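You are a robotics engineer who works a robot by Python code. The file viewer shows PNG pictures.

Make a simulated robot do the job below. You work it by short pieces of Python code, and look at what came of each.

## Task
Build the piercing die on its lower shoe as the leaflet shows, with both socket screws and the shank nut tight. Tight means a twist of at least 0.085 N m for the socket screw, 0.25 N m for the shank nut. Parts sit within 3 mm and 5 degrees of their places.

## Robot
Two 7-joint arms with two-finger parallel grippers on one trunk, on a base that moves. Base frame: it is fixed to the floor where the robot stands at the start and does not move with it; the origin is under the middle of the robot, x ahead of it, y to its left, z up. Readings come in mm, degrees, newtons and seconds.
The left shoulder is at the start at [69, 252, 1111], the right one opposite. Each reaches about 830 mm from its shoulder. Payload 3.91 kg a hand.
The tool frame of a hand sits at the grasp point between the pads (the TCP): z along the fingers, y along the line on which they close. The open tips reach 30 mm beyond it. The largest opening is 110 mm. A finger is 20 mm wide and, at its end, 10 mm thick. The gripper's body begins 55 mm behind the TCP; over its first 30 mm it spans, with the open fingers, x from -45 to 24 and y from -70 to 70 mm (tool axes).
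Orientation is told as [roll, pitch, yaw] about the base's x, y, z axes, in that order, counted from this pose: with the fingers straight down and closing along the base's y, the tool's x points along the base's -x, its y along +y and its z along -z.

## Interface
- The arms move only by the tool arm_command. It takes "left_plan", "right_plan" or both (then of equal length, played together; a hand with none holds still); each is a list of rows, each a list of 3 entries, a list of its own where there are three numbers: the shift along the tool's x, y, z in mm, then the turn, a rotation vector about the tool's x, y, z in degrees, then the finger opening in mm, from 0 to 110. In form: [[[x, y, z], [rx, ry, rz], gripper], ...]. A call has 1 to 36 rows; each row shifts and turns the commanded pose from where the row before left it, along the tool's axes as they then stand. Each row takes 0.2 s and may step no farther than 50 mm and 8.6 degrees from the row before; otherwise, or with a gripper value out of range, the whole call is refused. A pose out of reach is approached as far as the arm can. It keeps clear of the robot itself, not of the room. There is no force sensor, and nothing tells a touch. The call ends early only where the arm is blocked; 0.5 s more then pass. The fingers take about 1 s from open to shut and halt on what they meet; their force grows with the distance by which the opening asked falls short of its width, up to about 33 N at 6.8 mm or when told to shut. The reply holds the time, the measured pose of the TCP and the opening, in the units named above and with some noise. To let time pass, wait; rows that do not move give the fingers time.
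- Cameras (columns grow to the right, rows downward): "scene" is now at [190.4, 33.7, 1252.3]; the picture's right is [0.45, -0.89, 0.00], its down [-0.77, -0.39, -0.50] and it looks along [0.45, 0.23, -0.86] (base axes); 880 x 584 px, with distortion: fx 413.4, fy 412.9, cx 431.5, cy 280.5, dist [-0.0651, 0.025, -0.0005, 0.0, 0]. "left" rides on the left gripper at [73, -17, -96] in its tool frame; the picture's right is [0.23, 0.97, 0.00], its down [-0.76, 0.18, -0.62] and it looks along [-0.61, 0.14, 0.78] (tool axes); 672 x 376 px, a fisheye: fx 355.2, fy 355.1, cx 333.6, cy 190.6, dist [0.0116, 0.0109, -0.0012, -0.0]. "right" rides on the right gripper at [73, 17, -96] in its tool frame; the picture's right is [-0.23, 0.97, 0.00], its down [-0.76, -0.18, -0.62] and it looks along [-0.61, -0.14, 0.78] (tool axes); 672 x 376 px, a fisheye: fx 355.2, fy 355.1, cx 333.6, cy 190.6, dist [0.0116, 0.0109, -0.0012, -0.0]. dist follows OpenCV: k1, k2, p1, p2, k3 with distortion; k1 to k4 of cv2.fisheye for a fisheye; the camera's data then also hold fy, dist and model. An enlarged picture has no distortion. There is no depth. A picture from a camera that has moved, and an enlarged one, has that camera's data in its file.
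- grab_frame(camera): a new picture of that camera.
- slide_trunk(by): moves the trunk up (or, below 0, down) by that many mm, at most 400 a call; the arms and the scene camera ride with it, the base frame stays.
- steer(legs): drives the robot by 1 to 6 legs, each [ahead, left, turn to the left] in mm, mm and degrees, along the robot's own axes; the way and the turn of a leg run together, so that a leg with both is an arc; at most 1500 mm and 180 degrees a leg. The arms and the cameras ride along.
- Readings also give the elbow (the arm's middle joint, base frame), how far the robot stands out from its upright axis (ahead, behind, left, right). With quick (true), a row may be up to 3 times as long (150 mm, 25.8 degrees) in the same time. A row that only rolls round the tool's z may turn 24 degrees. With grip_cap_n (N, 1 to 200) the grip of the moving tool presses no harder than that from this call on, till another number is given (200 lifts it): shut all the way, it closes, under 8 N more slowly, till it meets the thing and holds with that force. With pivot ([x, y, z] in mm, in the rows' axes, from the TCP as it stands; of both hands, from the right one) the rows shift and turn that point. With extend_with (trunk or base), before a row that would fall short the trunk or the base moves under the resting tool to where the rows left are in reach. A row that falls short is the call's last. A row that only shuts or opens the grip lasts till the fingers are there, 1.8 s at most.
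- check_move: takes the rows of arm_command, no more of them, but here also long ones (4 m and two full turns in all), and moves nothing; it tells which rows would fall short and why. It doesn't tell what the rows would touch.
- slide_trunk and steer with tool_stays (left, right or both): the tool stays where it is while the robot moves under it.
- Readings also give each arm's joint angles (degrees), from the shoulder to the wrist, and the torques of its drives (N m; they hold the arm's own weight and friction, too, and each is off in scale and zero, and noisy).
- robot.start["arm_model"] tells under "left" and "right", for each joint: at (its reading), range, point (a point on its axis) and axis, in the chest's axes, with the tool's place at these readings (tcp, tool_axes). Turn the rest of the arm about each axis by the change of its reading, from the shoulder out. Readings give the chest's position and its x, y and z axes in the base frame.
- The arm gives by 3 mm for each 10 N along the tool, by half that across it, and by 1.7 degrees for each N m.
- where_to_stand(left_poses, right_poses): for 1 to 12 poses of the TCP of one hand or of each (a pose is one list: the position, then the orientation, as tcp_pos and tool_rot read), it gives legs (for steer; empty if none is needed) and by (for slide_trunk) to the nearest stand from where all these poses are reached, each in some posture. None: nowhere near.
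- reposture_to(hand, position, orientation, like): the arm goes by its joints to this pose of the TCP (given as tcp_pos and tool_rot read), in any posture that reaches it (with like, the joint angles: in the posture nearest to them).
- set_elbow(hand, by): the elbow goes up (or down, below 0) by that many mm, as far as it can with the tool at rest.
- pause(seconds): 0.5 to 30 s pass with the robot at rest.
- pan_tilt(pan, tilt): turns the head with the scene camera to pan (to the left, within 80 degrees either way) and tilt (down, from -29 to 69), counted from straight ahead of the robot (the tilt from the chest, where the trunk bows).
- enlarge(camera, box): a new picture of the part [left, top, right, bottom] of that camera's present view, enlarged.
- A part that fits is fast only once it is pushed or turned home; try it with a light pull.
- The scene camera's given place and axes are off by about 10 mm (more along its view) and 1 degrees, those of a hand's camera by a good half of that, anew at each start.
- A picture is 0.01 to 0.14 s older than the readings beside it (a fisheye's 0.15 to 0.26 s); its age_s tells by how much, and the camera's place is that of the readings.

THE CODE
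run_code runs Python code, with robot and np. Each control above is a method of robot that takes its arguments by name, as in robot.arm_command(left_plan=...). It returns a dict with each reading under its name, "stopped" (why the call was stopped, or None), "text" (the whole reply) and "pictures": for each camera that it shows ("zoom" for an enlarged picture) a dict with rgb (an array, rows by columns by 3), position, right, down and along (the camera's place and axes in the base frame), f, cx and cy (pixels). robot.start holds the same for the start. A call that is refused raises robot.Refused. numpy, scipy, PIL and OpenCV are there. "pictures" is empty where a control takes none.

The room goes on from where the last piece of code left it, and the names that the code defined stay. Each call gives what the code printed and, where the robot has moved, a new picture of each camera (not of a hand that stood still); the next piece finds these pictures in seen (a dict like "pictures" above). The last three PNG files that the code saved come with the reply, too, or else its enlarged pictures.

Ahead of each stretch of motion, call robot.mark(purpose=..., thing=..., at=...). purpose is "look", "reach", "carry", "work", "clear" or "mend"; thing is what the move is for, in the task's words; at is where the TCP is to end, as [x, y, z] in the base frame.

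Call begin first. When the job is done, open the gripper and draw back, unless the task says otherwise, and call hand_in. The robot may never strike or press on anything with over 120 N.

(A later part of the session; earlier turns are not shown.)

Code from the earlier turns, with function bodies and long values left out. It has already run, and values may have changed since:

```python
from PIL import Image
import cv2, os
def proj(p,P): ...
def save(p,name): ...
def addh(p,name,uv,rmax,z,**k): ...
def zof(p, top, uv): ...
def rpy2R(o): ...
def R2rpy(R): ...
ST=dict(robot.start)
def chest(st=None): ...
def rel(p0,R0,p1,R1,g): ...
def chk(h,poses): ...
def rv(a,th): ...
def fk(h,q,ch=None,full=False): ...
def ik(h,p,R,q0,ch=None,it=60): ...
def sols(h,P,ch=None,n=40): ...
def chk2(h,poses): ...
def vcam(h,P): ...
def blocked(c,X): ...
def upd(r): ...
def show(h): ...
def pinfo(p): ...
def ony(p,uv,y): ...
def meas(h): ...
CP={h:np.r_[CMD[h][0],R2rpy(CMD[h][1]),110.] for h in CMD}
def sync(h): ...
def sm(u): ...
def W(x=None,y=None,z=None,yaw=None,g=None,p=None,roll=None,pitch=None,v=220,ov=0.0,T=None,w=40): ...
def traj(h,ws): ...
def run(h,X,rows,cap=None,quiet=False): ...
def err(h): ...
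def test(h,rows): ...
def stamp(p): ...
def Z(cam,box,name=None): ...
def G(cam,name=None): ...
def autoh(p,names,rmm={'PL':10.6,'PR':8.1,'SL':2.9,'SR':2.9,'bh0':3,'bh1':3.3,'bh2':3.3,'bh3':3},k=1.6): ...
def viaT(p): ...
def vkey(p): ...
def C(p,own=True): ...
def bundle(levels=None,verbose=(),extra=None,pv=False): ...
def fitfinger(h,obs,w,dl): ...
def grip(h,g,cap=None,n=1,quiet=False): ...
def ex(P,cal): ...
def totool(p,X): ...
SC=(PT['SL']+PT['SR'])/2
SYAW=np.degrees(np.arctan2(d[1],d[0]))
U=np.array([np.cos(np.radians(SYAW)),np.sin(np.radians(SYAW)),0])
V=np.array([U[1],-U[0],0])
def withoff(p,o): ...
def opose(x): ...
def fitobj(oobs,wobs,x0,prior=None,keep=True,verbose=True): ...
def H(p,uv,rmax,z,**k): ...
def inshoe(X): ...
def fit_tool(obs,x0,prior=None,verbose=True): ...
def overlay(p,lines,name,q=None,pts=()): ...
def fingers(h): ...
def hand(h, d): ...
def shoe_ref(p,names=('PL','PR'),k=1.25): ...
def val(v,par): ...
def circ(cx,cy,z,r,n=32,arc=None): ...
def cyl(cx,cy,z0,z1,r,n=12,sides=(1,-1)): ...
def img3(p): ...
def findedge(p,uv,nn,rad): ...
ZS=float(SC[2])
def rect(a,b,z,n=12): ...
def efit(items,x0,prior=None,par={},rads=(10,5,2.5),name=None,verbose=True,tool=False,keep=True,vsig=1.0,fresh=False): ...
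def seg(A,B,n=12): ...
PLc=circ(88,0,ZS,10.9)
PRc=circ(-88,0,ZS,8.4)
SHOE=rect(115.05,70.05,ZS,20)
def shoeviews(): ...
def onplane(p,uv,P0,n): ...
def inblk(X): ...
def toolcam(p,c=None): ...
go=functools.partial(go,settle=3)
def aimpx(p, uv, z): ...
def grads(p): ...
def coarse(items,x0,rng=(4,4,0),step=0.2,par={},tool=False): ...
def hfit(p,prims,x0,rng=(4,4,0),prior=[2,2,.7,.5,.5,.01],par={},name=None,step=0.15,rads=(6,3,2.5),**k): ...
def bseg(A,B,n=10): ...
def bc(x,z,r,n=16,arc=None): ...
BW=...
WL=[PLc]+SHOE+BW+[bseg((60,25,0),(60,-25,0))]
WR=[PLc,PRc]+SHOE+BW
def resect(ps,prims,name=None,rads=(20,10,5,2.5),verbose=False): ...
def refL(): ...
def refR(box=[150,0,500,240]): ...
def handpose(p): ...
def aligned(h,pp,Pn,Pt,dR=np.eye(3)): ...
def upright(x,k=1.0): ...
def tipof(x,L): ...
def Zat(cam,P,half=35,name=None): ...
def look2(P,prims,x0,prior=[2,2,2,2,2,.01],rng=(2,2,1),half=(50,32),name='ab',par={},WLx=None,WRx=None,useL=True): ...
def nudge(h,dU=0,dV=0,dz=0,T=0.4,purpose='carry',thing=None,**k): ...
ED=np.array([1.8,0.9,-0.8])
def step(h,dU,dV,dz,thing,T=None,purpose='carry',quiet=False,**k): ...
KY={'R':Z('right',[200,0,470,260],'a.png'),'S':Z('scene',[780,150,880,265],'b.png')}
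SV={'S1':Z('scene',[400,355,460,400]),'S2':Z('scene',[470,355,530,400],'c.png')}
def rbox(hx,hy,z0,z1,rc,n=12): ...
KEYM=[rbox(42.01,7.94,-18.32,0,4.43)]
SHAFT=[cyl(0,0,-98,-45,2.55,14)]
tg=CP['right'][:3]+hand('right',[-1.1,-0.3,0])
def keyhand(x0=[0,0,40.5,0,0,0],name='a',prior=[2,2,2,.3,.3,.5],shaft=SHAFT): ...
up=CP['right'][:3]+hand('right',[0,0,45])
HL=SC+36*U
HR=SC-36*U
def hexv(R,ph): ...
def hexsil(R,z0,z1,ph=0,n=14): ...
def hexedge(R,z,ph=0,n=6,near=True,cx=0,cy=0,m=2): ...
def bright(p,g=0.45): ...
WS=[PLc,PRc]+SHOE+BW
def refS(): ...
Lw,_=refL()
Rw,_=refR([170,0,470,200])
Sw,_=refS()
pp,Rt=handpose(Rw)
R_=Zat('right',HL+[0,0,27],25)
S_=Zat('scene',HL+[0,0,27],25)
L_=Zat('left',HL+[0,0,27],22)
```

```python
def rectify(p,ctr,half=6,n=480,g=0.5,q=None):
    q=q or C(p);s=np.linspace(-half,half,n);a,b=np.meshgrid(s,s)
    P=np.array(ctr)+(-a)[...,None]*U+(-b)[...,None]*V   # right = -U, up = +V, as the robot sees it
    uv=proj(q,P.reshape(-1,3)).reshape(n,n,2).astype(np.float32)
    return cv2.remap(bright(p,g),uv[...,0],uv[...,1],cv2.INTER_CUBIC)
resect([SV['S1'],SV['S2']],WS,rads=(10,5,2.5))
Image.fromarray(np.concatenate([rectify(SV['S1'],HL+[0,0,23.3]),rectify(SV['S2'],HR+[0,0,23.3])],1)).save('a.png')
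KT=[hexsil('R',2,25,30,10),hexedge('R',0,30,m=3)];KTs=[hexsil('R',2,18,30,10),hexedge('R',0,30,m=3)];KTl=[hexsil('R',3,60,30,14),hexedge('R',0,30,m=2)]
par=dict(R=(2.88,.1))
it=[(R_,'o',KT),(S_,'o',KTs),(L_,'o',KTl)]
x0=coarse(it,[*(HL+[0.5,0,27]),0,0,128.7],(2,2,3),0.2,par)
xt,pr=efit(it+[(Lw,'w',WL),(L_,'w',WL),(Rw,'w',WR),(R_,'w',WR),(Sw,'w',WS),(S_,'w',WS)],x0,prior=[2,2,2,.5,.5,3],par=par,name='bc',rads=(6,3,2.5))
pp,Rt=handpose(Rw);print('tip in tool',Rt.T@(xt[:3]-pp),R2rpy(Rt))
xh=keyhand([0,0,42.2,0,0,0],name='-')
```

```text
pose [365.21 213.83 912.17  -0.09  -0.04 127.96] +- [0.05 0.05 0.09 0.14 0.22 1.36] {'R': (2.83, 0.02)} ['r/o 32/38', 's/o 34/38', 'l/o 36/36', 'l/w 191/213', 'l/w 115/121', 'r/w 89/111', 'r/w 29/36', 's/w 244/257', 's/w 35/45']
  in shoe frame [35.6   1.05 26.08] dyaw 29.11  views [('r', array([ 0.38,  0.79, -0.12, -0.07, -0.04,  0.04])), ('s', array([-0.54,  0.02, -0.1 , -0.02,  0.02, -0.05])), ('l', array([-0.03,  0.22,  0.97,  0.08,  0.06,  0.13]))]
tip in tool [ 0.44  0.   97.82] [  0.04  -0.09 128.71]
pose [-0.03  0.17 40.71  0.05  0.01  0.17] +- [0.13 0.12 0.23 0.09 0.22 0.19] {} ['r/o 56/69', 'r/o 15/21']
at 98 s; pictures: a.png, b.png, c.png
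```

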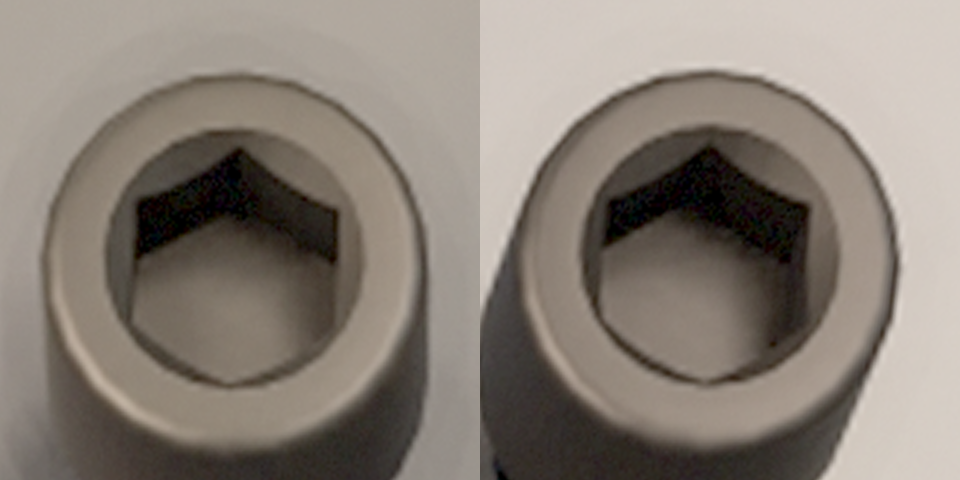

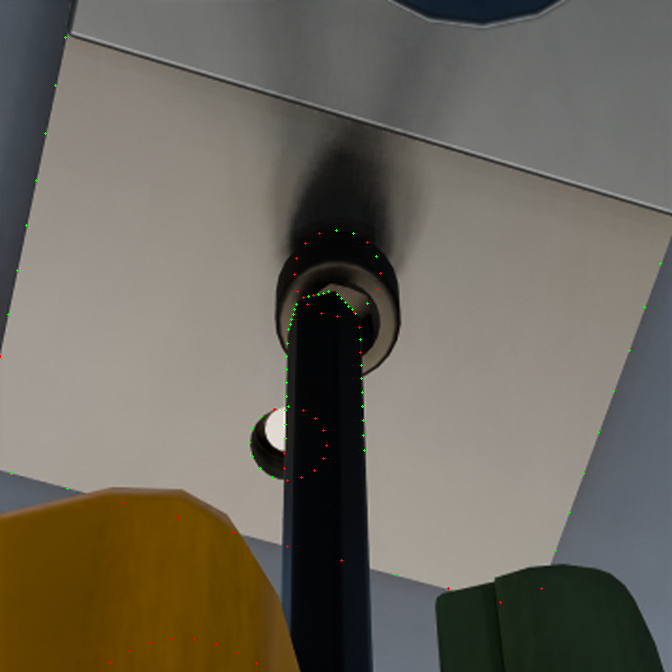

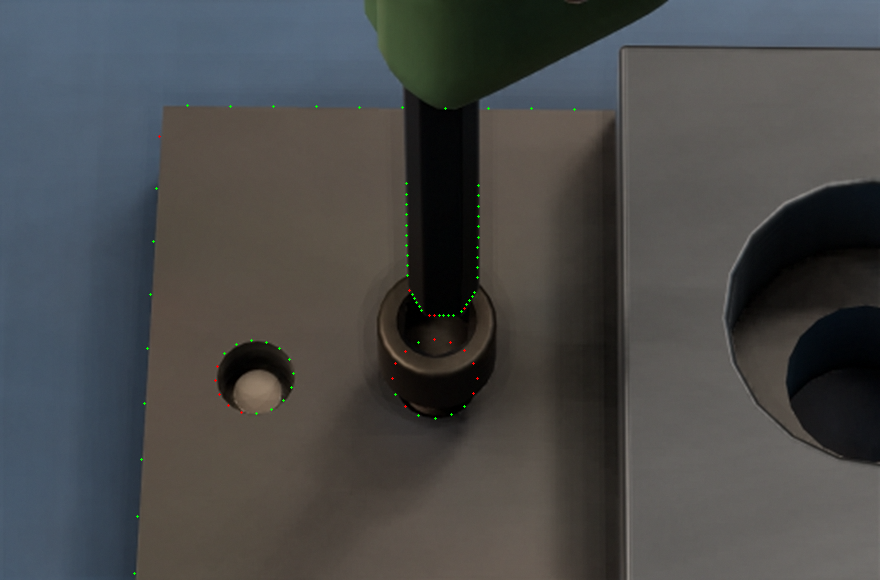

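```python
SCRW=[circ(0,0,-0.6,4.83,20,arc=(100,260)),circ(0,0,0,3.2,24),cyl(0,0,-6,-1,4.83,6),circ(0,0,-6.3,4.83,14,arc=(-70,70))]
SCRW2=[cyl(0,0,-6,-1,4.83,6),circ(0,0,-6.3,4.83,14,arc=(-70,70))]
it=[(SV['S1'],'o',SCRW),(L_,'o',SCRW2),(R_,'o',SCRW2)]
xs1,_=efit(it+[(SV['S1'],'w',WS),(Lw,'w',WL),(L_,'w',WL),(Rw,'w',WR),(R_,'w',WR)],[*(HL+[0,0,23]),0,0,SYAW],prior=[1,1,1,1,1,.01],rads=(6,3,2.5))
def keylook(Hc,zt,name='abc',screw=None,rng=(2,2,2.5),verbose=False):
    yaw=CP['right'][5];Lw,_=refL();Sw,_=refS()
    P=Hc+[0,0,zt];R_=Zat('right',P,25);S_=Zat('scene',P,25);L_=Zat('left',P,22)
    Rw=Z('right',[170,0,470,200]);resect([Rw],WR,rads=(12,6,3,2.5))
    it=[(R_,'o',KT),(S_,'o',KTs),(L_,'o',KTl)]
    x0=coarse(it,[*P,0,0,yaw],rng,0.2)
    xt,_=efit(it+[(Lw,'w',WL),(L_,'w',WL),(Rw,'w',WR),(R_,'w',WR),(Sw,'w',WS),(S_,'w',WS)],x0,prior=[2,2,2,.3,.3,1],rads=(6,3,2.5),verbose=verbose)
    pp,Rt=handpose(Rw);d=xt[:3]-Hc
    print('  tip off U %.2f V %.2f z %.2f'%(d@U,d@V,d[2]),'tip in tool',Rt.T@(xt[:3]-pp),'true-cmd',pp-CP['right'][:3])
    if name:
        ims=[cv2.resize(bright(p)[p['rgb'].shape[0]//2-200:p['rgb'].shape[0]//2+200,p['rgb'].shape[1]//2-200:p['rgb'].shape[1]//2+200],(400,400)) for p in (R_,S_,L_)]
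        Image.fromarray(np.concatenate(ims,1)).save('k.png')
    return np.array([d@U,d@V,d[2]]),(R_,S_,L_,Rw,Sw,Lw)
KT=[hexsil(2.83,2,25,30,10),hexedge(2.83,0,30,m=3)];KTs=[hexsil(2.83,2,18,30,10),hexedge(2.83,0,30,m=3)];KTl=[hexsil(2.83,3,60,30,14),hexedge(2.83,0,30,m=2)]
d=inshoe(xs1[:3])-inshoe(xt[:3]);print(d)
c=CP['right'].copy();tg=c[:3]+d[0]*U+d[1]*V
go('right',[W(p=tg[:2],z=c[2]+5,yaw=157.4,T=1.1),W(z=c[2]-1.0,T=0.6)],'reach','socket screw')
e,pics=keylook(HL,25,verbose=True)
```

```text
pose [363.82 214.16 909.24  -0.05   0.03  98.85] +- [0.06 0.05 0.09 0.66 0.59 0.01] {} ['s/o 59/69', 'l/o 20/26', 'r/o 20/24', 's/w 41/46', 'l/w 190/214', 'l/w 116/121', 'r/w 88/112', 'r/w 31/36']
  in shoe frame [36.14 -0.27 23.15] dyaw 0.00  views [('s', array([-0.19,  0.07,  0.16, -0.02, -0.04, -0.  ])), ('l', array([-0.07,  0.12,  1.1 ,  0.07,  0.06,  0.12])), ('r', array([ 0.4 ,  0.9 , -0.05, -0.05, -0.04,  0.03]))]
[ 0.54 -1.32 -2.93]
right [361.6, 214.3, 1009.2] [0.1, 0.0, 157.4] w 15.0 q [124.0, 22.2, -77.4, 121.3, 101.5, -99.9, -32.9] tau [15.8, -0.2, 7.81, -0.75, 0.06, -0.08, 0.09] stopped None t 100.4
  meas-cmd [ 0.68  0.81  0.2  -0.09  0.04 -0.  ]
pose [361.99 214.43 911.85  -0.02   0.07 157.37] +- [0.05 0.05 0.1  0.15 0.16 0.76] {} ['r/o 33/38', 's/o 35/38', 'l/o 25/34', 'l/w 188/210', 'l/w 114/121', 'r/w 114/144', 'r/w 32/43', 's/w 238/251', 's/w 29/42']
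  in shoe frame [36.69 -2.04 25.76] dyaw 58.52  views [('r', array([ 0.36,  1.06, -0.38, -0.07, -0.02,  0.08])), ('s', array([-0.55,  0.01, -0.11, -0.02,  0.01, -0.05])), ('l', array([0.05, 0.2 , 0.9 , 0.08, 0.05, 0.13]))]
  tip off U 0.69 V -2.04 z 25.76 tip in tool [ 0.48  0.01 97.55] true-cmd [0.78 1.23 0.41]
at 100 s; pictures: scene, right, k.png
```

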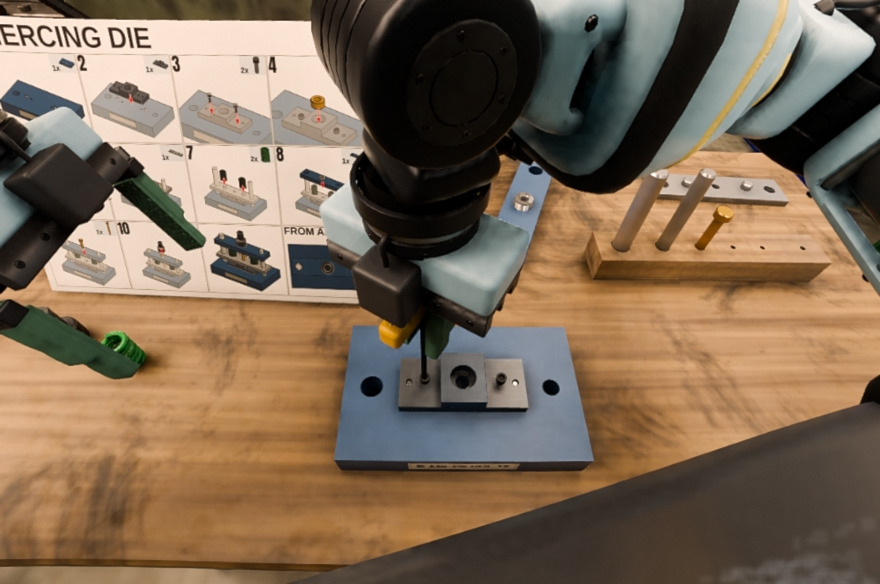

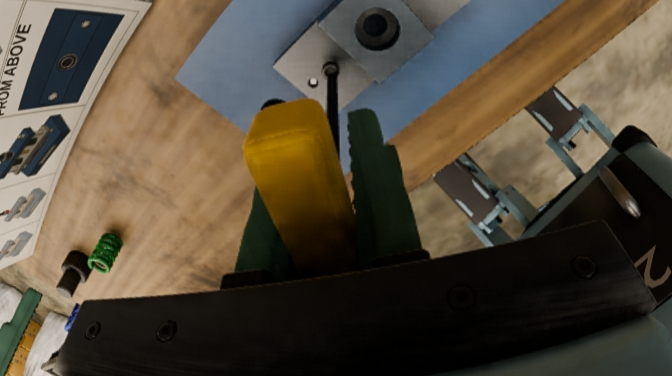

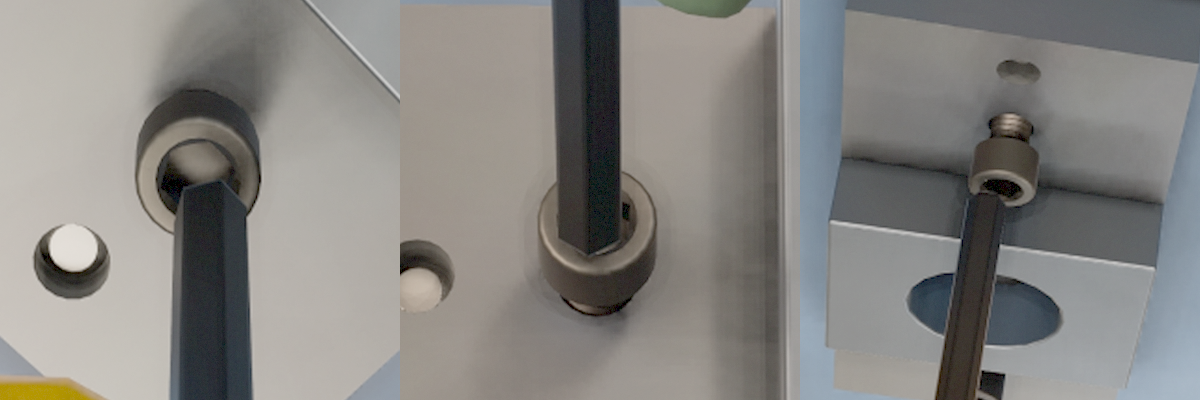

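```python
EM=np.array([1.45,1.25,-0.2]);TIP=np.array([0.46,0,97.65])
def keycmd(Hc,zt,yaw,off=(0,0)):
    return Hc+off[0]*U+off[1]*V+[0,0,zt]-rpy2R([0,0,yaw])@TIP-EM
C1=SC+36.1*U-0.2*V
tg=keycmd(C1,20.3,157.4);print(tg-CP['right'][:3])
go('right',[W(p=tg[:2],T=0.4),W(z=tg[2],T=0.9,ov=0.5)],'work','socket screw')
e,pics=keylook(C1,22.3)
```

```text
[ 1.1  -0.44 -4.76]
right [363.2, 213.3, 1003.4] [0.0, 0.1, 157.4] w 15.0 q [123.4, 22.4, -77.9, 121.6, 100.6, -99.7, -33.0] tau [14.66, 0.28, 7.93, -0.47, 0.3, 0.02, 0.1] stopped None t 102.3
  meas-cmd [ 1.18  0.25 -0.84 -0.04 -0.09 -0.  ]
  tip off U -0.13 V -0.06 z 21.02 tip in tool [ 0.67  0.06 97.31] true-cmd [1.06 1.22 0.17]
at 102 s; pictures: scene, right, k.png
```

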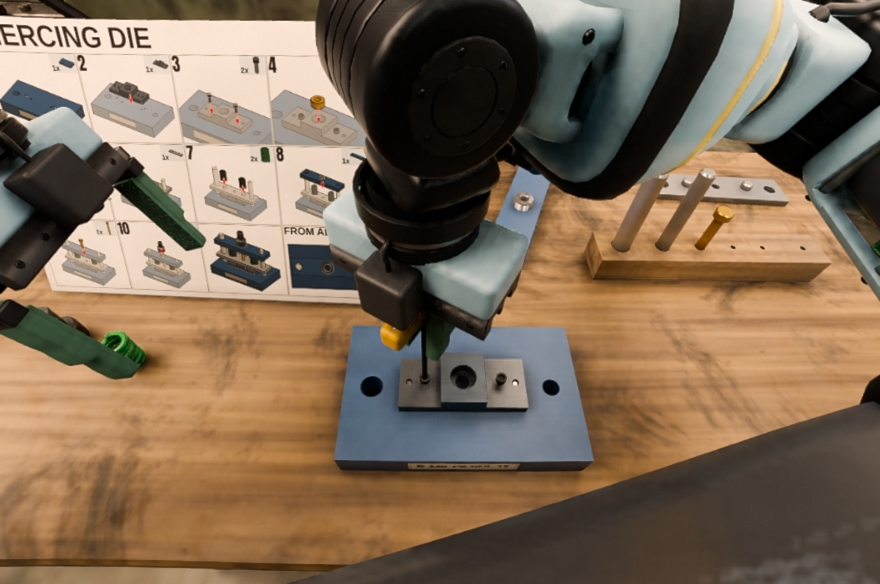

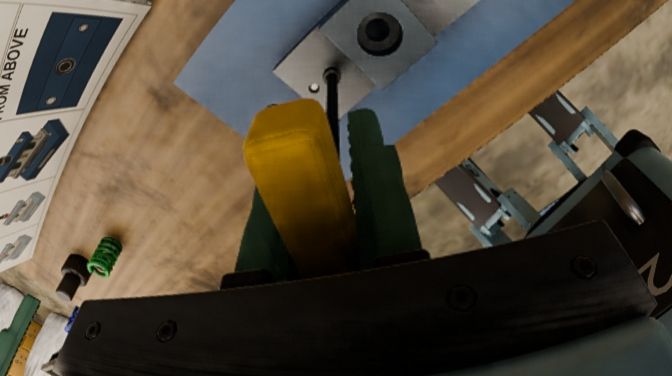

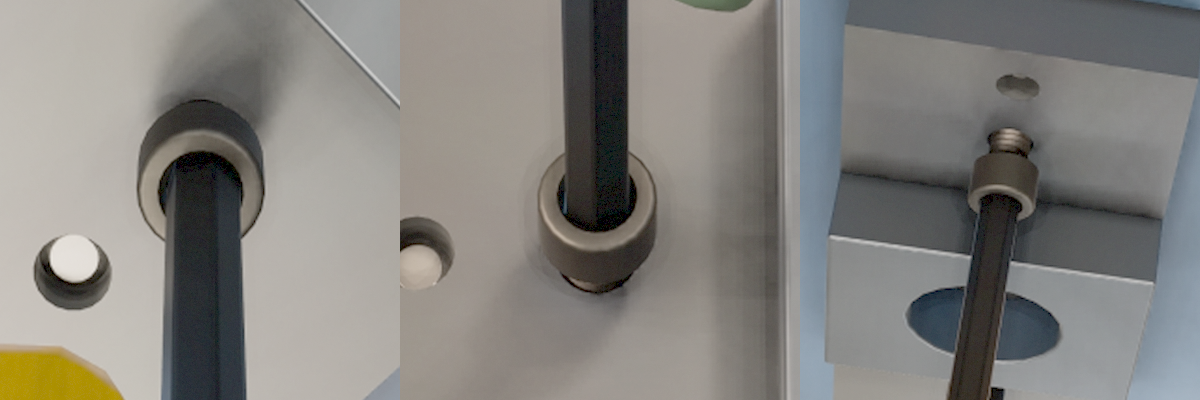

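```python
def roll_rows(h,yaw,vmax=23.5,settle=3):
    d=yaw-CP[h][5];n=1
    while True:
        w=np.minimum(np.minimum(np.arange(1,n+1),np.arange(n,0,-1))/2.5,1.0)
        if abs(d)*w.max()/w.sum()<=vmax: break
        n+=1
    st=np.r_[d*w/w.sum(),np.zeros(settle)];X=np.tile(CP[h],(len(st),1));X[:,5]+=np.cumsum(st)
    assert abs(CP[h][3])<1e-6 and abs(CP[h][4])<1e-6
    return X,[[[0,0,0],[0,0,float(-s)],float(CP[h][6])] for s in st]
def plan(h,parts):
    """parts: list of waypoint lists or ('roll',yaw[,vmax]); one flowing call"""
    keep=CP[h].copy();XS=[];RS=[]
    for p in parts:
        X,rows=roll_rows(h,*p[1:],settle=0) if isinstance(p,tuple) else traj(h,p)
        XS.append(X);RS+=rows;CP[h]=X[-1].copy()
    CP[h]=keep;return np.concatenate(XS),RS
def do(h,parts,purpose,thing,settle=3,quiet=False,cap=None):
    X,rows=plan(h,parts)
    if settle: X=np.r_[X,np.tile(X[-1],(settle,1))];rows=rows+[[[0,0,0],[0,0,0],rows[-1][2]]]*settle
    t=test(h,rows)
    if 'every row' not in t: print(len(rows),t);raise RuntimeError('not in reach')
    robot.mark(purpose=purpose,thing=thing,at=[float(v) for v in X[-1,:3]]);return run(h,X,rows,cap,quiet)
SCRH2=[circ(0,0,-0.6,4.83,14,arc=(-85,85)),cyl(0,0,-6,-1,4.83,6),circ(0,0,-6.3,4.83,14,arc=(-70,70)),circ(0,0,0,3.2,12,arc=(-70,70))]
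SCRH2=[cyl(0,0,-6,-1,4.83,6),circ(0,0,-6.3,4.83,16,arc=(-75,75)),circ(0,0,0,3.2,14,arc=(-70,70)),circ(0,0,-0.6,4.83,10,arc=(95,130)),circ(0,0,-0.6,4.83,10,arc=(-130,-95))]
def screwlook(Hc,zg,useL=True):
    Lw,_=refL();Sw,_=refS();P=Hc+[0,0,zg];R_=Zat('right',P,25);S_=Zat('scene',P,25);L_=Zat('left',P,22)
    Rw=Z('right',[170,0,470,200]);resect([Rw],WR,rads=(12,6,3,2.5))
    it=[(R_,'o',SCRH2),(S_,'o',SCRH2)]+([(L_,'o',SCRH2)] if useL else [])
    x0=coarse(it,[*P,0,0,0],(0.6,0.6,1.6),0.1)
    x,_=efit(it+[(Lw,'w',WL),(L_,'w',WL),(Rw,'w',WR),(R_,'w',WR),(Sw,'w',WS),(S_,'w',WS)],x0,prior=[.5,.5,2,.5,.5,.01],rads=(4,2.5,2.5),verbose=False)
    pp,Rt=handpose(Rw);d=x[:3]-Hc;tp=pp+Rt@TIP-Hc
    print('  screw top U %.2f V %.2f z %.2f | key tip U %.2f V %.2f z %.2f depth %.2f'%(d@U,d@V,d[2],tp@U,tp@V,tp[2],d[2]-tp[2]),'true-cmd',pp-CP['right'][:3],'yaw %.1f'%R2rpy(Rt)[2])
    ims=[cv2.resize(bright(p)[p['rgb'].shape[0]//2-200:p['rgb'].shape[0]//2+200,p['rgb'].shape[1]//2-200:p['rgb'].shape[1]//2+200],(400,400)) for p in (R_,S_,L_)]
    Image.fromarray(np.concatenate(ims,1)).save('k.png')
    return d[2],tp[2]
print(screwlook(C1,23.2))
CP['right'][3:5]=np.round(CP['right'][3:5],9)
tg=C1+[0,0,17.6+97.65]-EM
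do('right',[[W(p=tg,T=0.4)],('roll',-28)],'work','socket screw')
print(screwlook(C1,22.7))
```

```text
screw top U -0.08 V -0.02 z 23.21 | key tip U -0.01 V -0.24 z 20.61 depth 2.60 true-cmd [1.   1.12 0.11] yaw 157.4
(np.float64(23.206614452377835), np.float64(20.608418669817297))
right [364.3, 212.9, 1002.5] [0.0, -0.2, -28.5] w 15.0 q [136.3, 23.8, -90.2, 121.5, 106.6, -87.7, 149.7] tau [12.95, -0.4, 5.89, -0.23, 0.74, 0.13, 0.08] stopped None t 105.4
  meas-cmd [ 1.86  0.02  0.96 -0.09 -0.18 -0.5 ]
  screw top U 0.01 V -0.06 z 22.67 | key tip U -0.10 V -0.23 z 19.18 depth 3.50 true-cmd [1.43 1.36 1.38] yaw -28.4
(np.float64(22.673253800560587), np.float64(19.17773470718339))
at 105 s; pictures: scene, right, k.png
```

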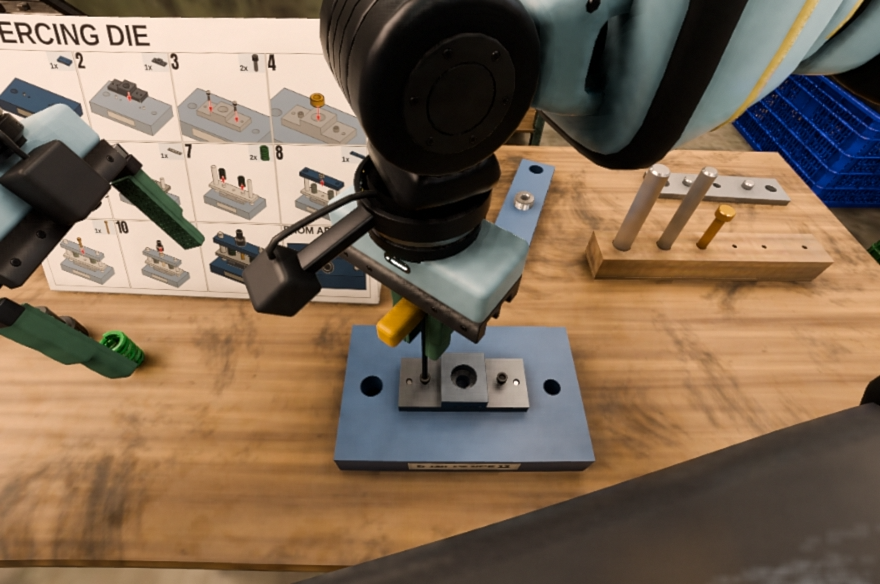

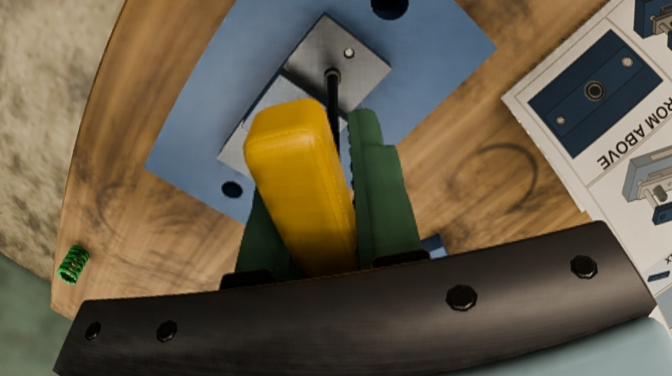

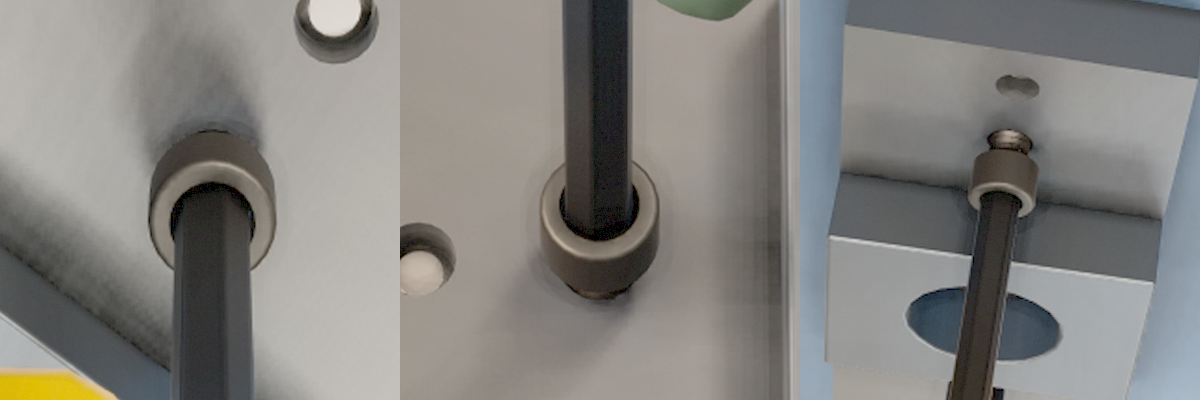

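```python
def reenter(Hc,ztop,yaw,off=(0,0),pre=1.4):
    a=keycmd(Hc,ztop+3.2,yaw,off);b=keycmd(Hc,ztop-3.5-pre,yaw,off)
    do('right',[[W(z=a[2],T=0.4)],('roll',yaw),[W(p=b,T=0.8)]],'work','socket screw',quiet=True)
    return screwlook(Hc,ztop)
zt,tp=reenter(C1,22.67,273.5);show('right')
```

```text
screw top U -0.03 V -0.05 z 22.63 | key tip U 0.14 V -0.30 z 19.29 depth 3.33 true-cmd [0.65 1.42 1.32] yaw -86.5
right [363.9, 212.5, 1002.5] [0.1, 0.0, -86.4] w 15.0 q [123.9, 22.6, -77.4, 121.6, 101.0, -100.0, -149.1] tau [13.63, -0.15, 6.36, -0.34, 0.03, 0.05, 0.05] stopped None t 110.3
at 110 s; pictures: scene, right, k.png
```

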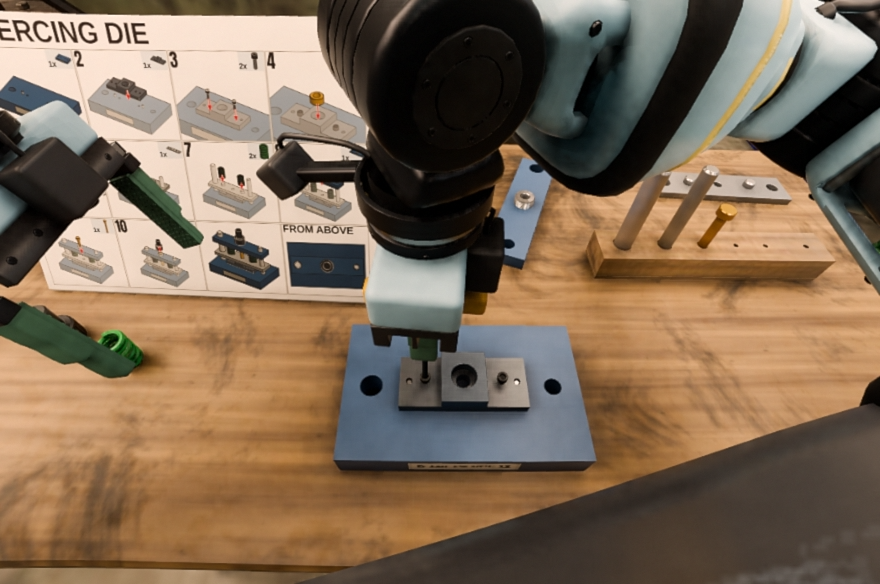

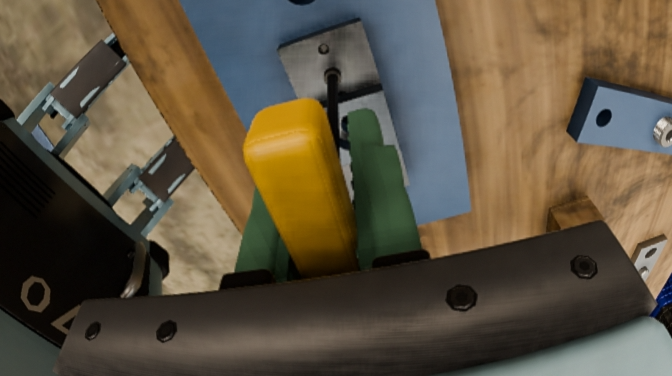

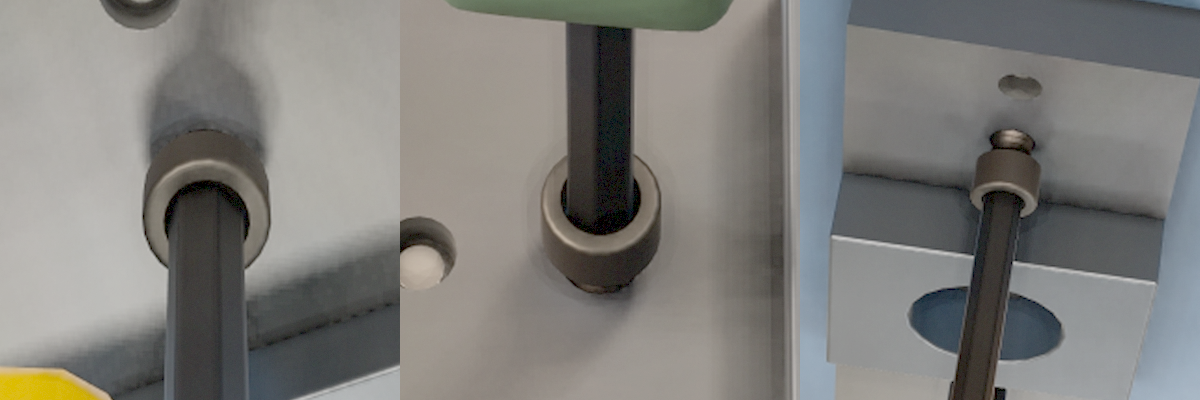

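```python
def strokes(Hc,zt,n,y0=273.5,y1=-28):
    for i in range(n):
        adv=(CP['right'][5]-y1)/360
        do('right',[('roll',y1)],'work','socket screw',settle=0,quiet=True)
        zp=zt-adv;zt,tp=reenter(Hc,zp,y0);print('   expected',round(zp,2),'tau7',ST['right_joint torques'][6],'w',ST['right_grip_width'])
        if zt-tp<2.5 or abs(zt-zp)>0.25: print('check!');break
    return zt
zt=strokes(C1,22.65,4)
```

```text
screw top U -0.15 V -0.01 z 21.76 | key tip U 0.04 V -0.18 z 18.74 depth 3.02 true-cmd [0.77 1.39 1.63] yaw -86.7
   expected 21.81 tau7 0.05 w 15.0
  screw top U -0.15 V -0.02 z 20.93 | key tip U 0.15 V -0.12 z 17.79 depth 3.14 true-cmd [1.21 1.31 1.57] yaw -86.5
   expected 20.92 tau7 0.14 w 15.0
  screw top U -0.13 V 0.03 z 20.11 | key tip U 0.23 V -0.20 z 16.89 depth 3.23 true-cmd [0.77 1.51 1.49] yaw -86.7
   expected 20.09 tau7 0.08 w 15.0
  screw top U -0.11 V 0.05 z 18.99 | key tip U 0.38 V -0.02 z 15.67 depth 3.33 true-cmd [1.77 1.86 1.09] yaw -86.7
   expected 19.28 tau7 0.07 w 15.0
check!
at 143 s; pictures: scene, right, k.png
```

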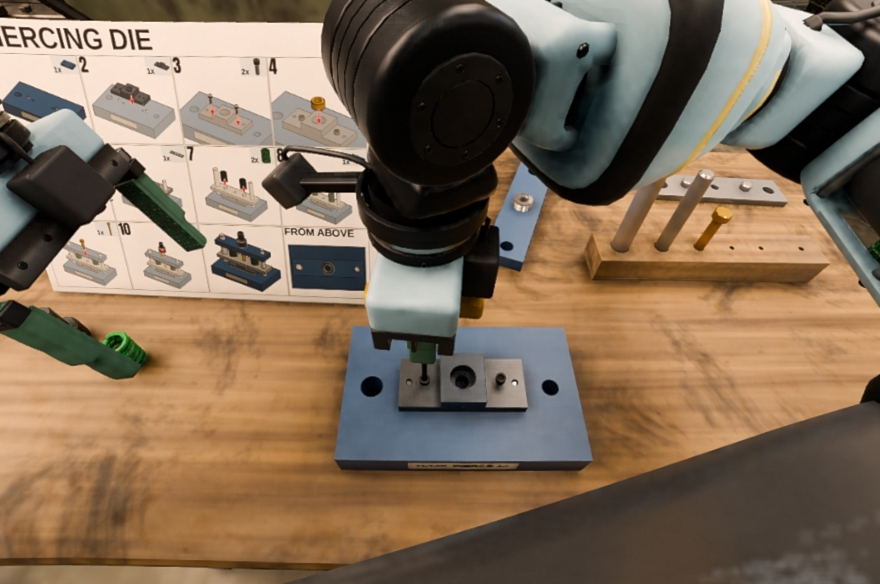

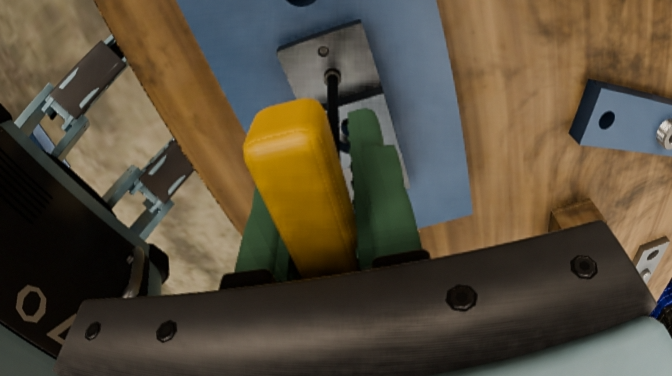

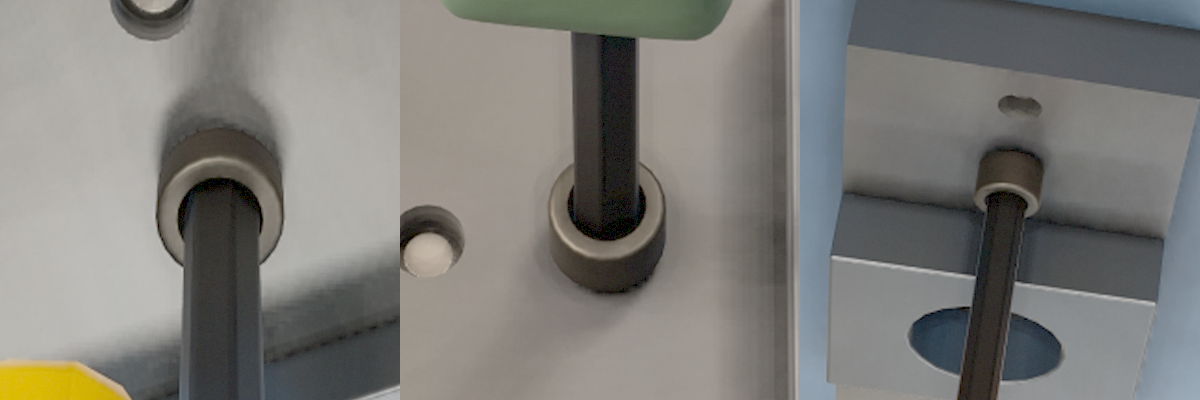

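```python
def twist(d,thing='socket screw',settle=1,vmax=23.5):
    do('right',[('roll',CP['right'][5]-d,vmax)],'work',thing,settle=settle,quiet=True)
    print('yaw %.1f'%CP['right'][5],'tau7',ST['right_joint torques'][6],'w',ST['right_grip_width'],'yaw err %.2f'%err('right')[5],'q7',ST['right_joint angles'][6]);return ST['right_joint torques'][6]
for d in (180,45,40,36.5):
    t7=twist(d)
    if t7>0.2: break
print(screwlook(C1,18.5))
```

```text
yaw 93.5 tau7 0.08 w 15.0 yaw err -0.10 q7 28.1
yaw 48.5 tau7 0.06 w 15.0 yaw err -0.10 q7 71.9
yaw 8.5 tau7 0.12 w 15.0 yaw err -0.50 q7 110.6
yaw -28.0 tau7 0.12 w 15.0 yaw err -0.40 q7 145.6
  screw top U -0.18 V 0.07 z 18.37 | key tip U -0.04 V -0.54 z 15.33 depth 3.04 true-cmd [1.42 1.25 0.75] yaw -28.1
(np.float64(18.36815275090339), np.float64(15.329939625466181))
at 148 s; pictures: scene, right, k.png
```

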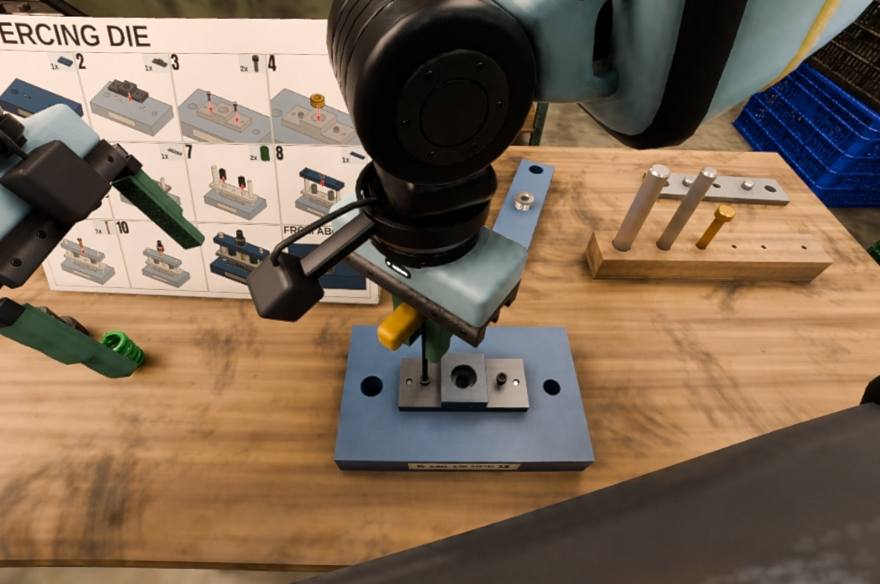

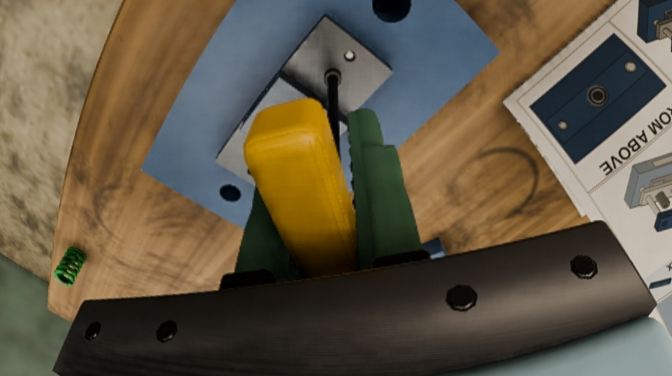

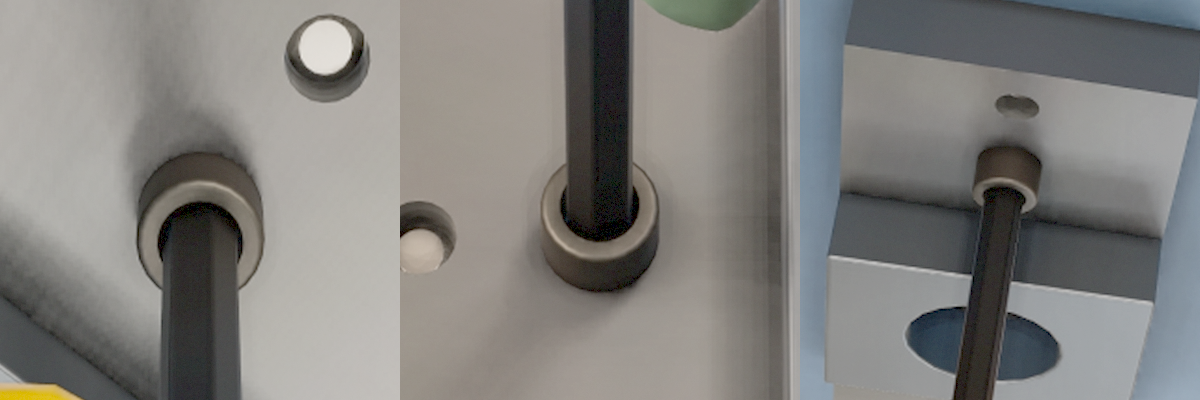

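```python
zt,tp=reenter(C1,18.4,213.5)
if zt-tp>2.5:
    for d in (40,30,30,25,25,25):
        t7=twist(d)
        if t7>0.2: break
```

```text
screw top U -0.17 V 0.05 z 18.25 | key tip U 0.20 V 0.38 z 15.00 depth 3.26 true-cmd [1.47 1.17 1.29] yaw -146.9
yaw 173.5 tau7 0.13 w 15.0 yaw err -0.20 q7 -50.3
yaw 143.5 tau7 0.13 w 15.0 yaw err 0.00 q7 -20.5
yaw 113.5 tau7 0.1 w 15.0 yaw err -0.30 q7 9.3
yaw 88.5 tau7 0.18 w 15.0 yaw err 0.10 q7 33.2
yaw 63.5 tau7 0.48 w 15.0 yaw err 0.90 q7 56.8
at 157 s; pictures: scene, right, k.png
```

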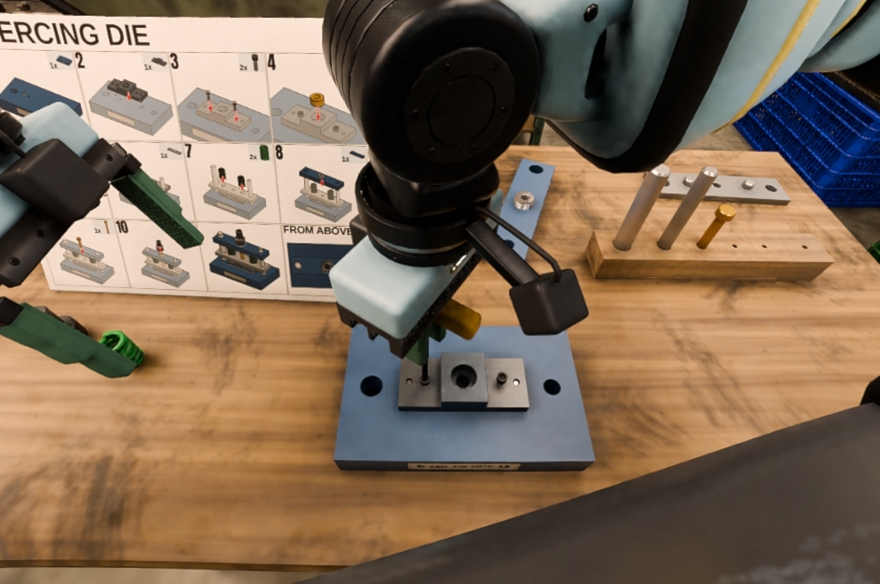

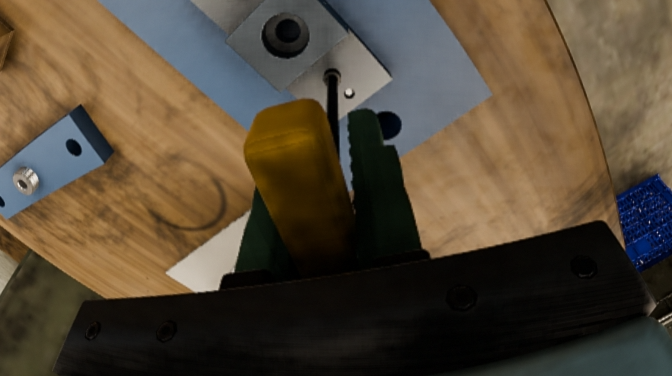

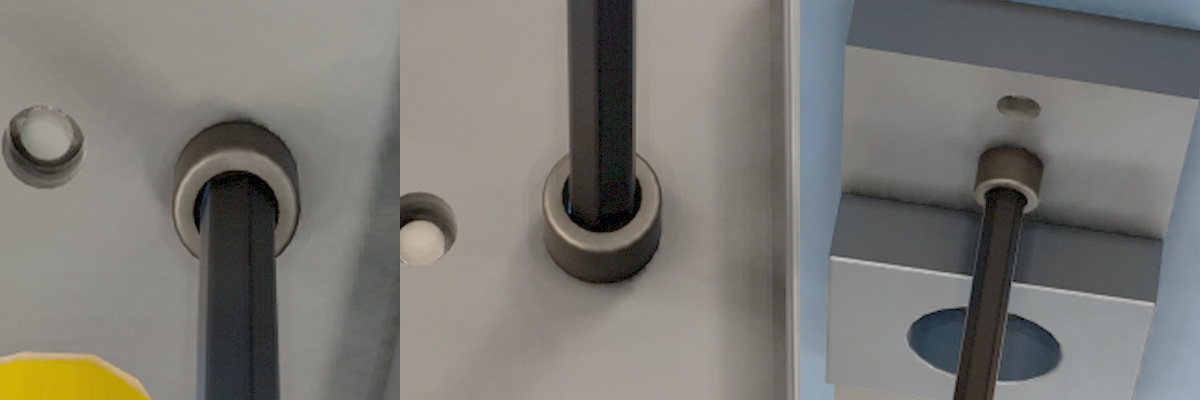

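```python
Sw,_=refS();S_=Zat('scene',HR+[0,0,23],25)
it=[(S_,'o',SCRW),(SV['S2'],'o',SCRW)]
xs2,_=efit(it+[(S_,'w',WS),(Sw,'w',WS),(SV['S2'],'w',WS)],[*(HR+[0,0,23.2]),0,0,SYAW],prior=[1,1,.1,1,1,.01],rads=(6,3,2.5))
C2=xs2[:3].copy();C2[2]=ZS
a=keycmd(C2,32,277.4);b=keycmd(C2,26,277.4)
do('right',[('roll',66.5),[W(z=CP['right'][2]+20,T=0.7),W(p=a[:2],z=a[2]+4,yaw=120,T=2.0,ov=0.4)],('roll',277.4),[W(p=b,T=0.6)]],'reach','socket screw')
e,pics=keylook(C2,26)
```

```text
pose [374.88 143.02 909.3   -0.94   0.23  98.85] +- [0.07 0.04 0.1  0.59 0.49 0.01] {} ['s/o 65/65', 's/o 64/65', 's/w 36/47', 's/w 220/238', 's/w 38/44']
  in shoe frame [-35.85  -0.28  23.2 ] dyaw 0.00  views [('s', array([-0.51,  0.24,  0.23, -0.01,  0.01, -0.04])), ('s', array([-0.07,  0.08,  0.18, -0.01, -0.04, -0.  ]))]
right [375.5, 142.5, 1007.7] [0.1, -0.1, -82.9] w 15.0 q [121.6, 35.2, -73.6, 131.8, 103.6, -102.0, -155.0] tau [14.5, -0.67, 7.2, -1.05, 0.01, -0.07, 0.06] stopped None t 162.4
  meas-cmd [ 2.01  1.19 -2.24 -0.09 -0.11 -0.3 ]
  tip off U -0.61 V -0.50 z 25.24 tip in tool [-0.09 -0.24 97.43] true-cmd [ 1.08  1.04 -1.18]
at 162 s; pictures: scene, right, k.png
```

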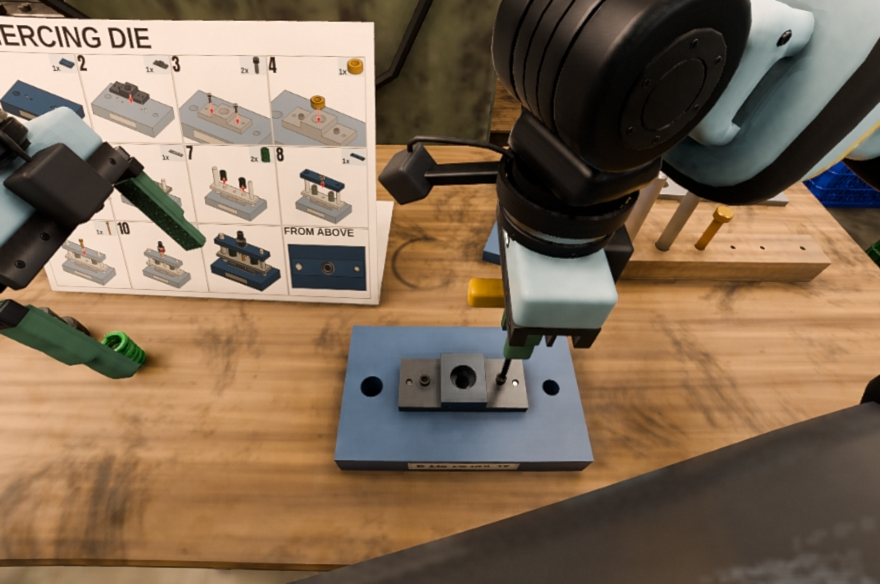

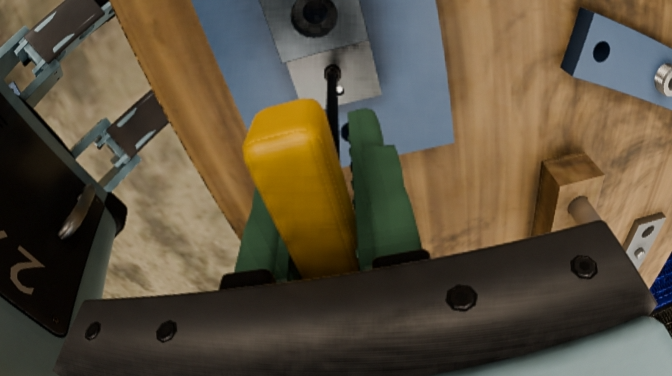

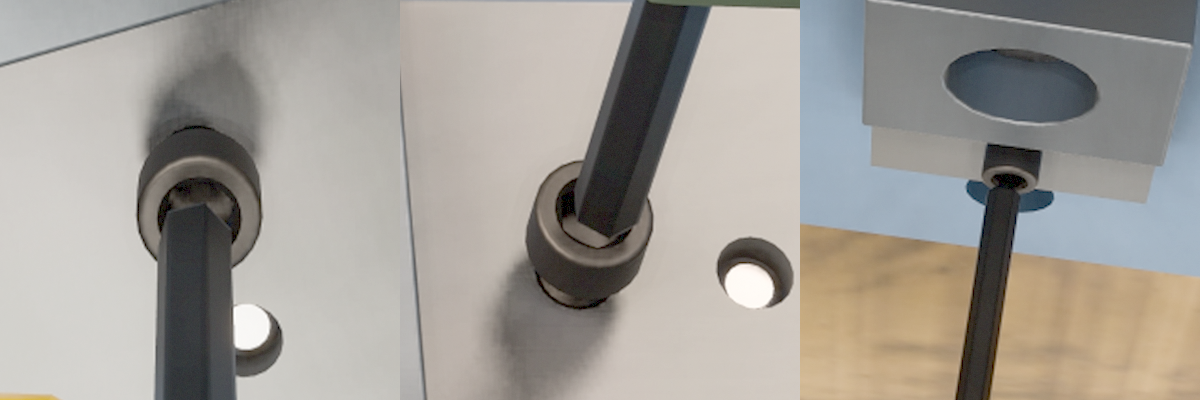

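```python
TIP=np.array([-0.05,-0.2,97.5])
b=keycmd(C2,23.2-4.9,277.4)
go('right',[W(p=b[:2],T=0.4),W(z=b[2],T=0.8,ov=0.6)],'work','socket screw',quiet=True)
zt,tp=screwlook(C2,23.2)
if zt-tp>2.5:
    zt=strokes(C2,zt,1,y0=263.5,y1=-38)
    show('right')
```

```text
screw top U -0.11 V 0.18 z 22.91 | key tip U -0.33 V 0.06 z 19.40 depth 3.50 true-cmd [1.43 0.89 0.9 ] yaw -82.8
  screw top U -0.07 V 0.11 z 22.15 | key tip U 0.19 V -0.11 z 19.20 depth 2.95 true-cmd [0.65 1.22 1.87] yaw -96.5
   expected 22.03 tau7 0.08 w 15.0
right [373.7, 142.0, 1000.8] [0.2, 0.1, -96.5] w 15.0 q [119.7, 35.1, -73.5, 132.4, 101.6, -102.1, -141.0] tau [12.56, -0.17, 5.54, -0.34, 0.2, 0.19, 0.08] stopped None t 172.5
at 173 s; pictures: scene, right, k.png
```

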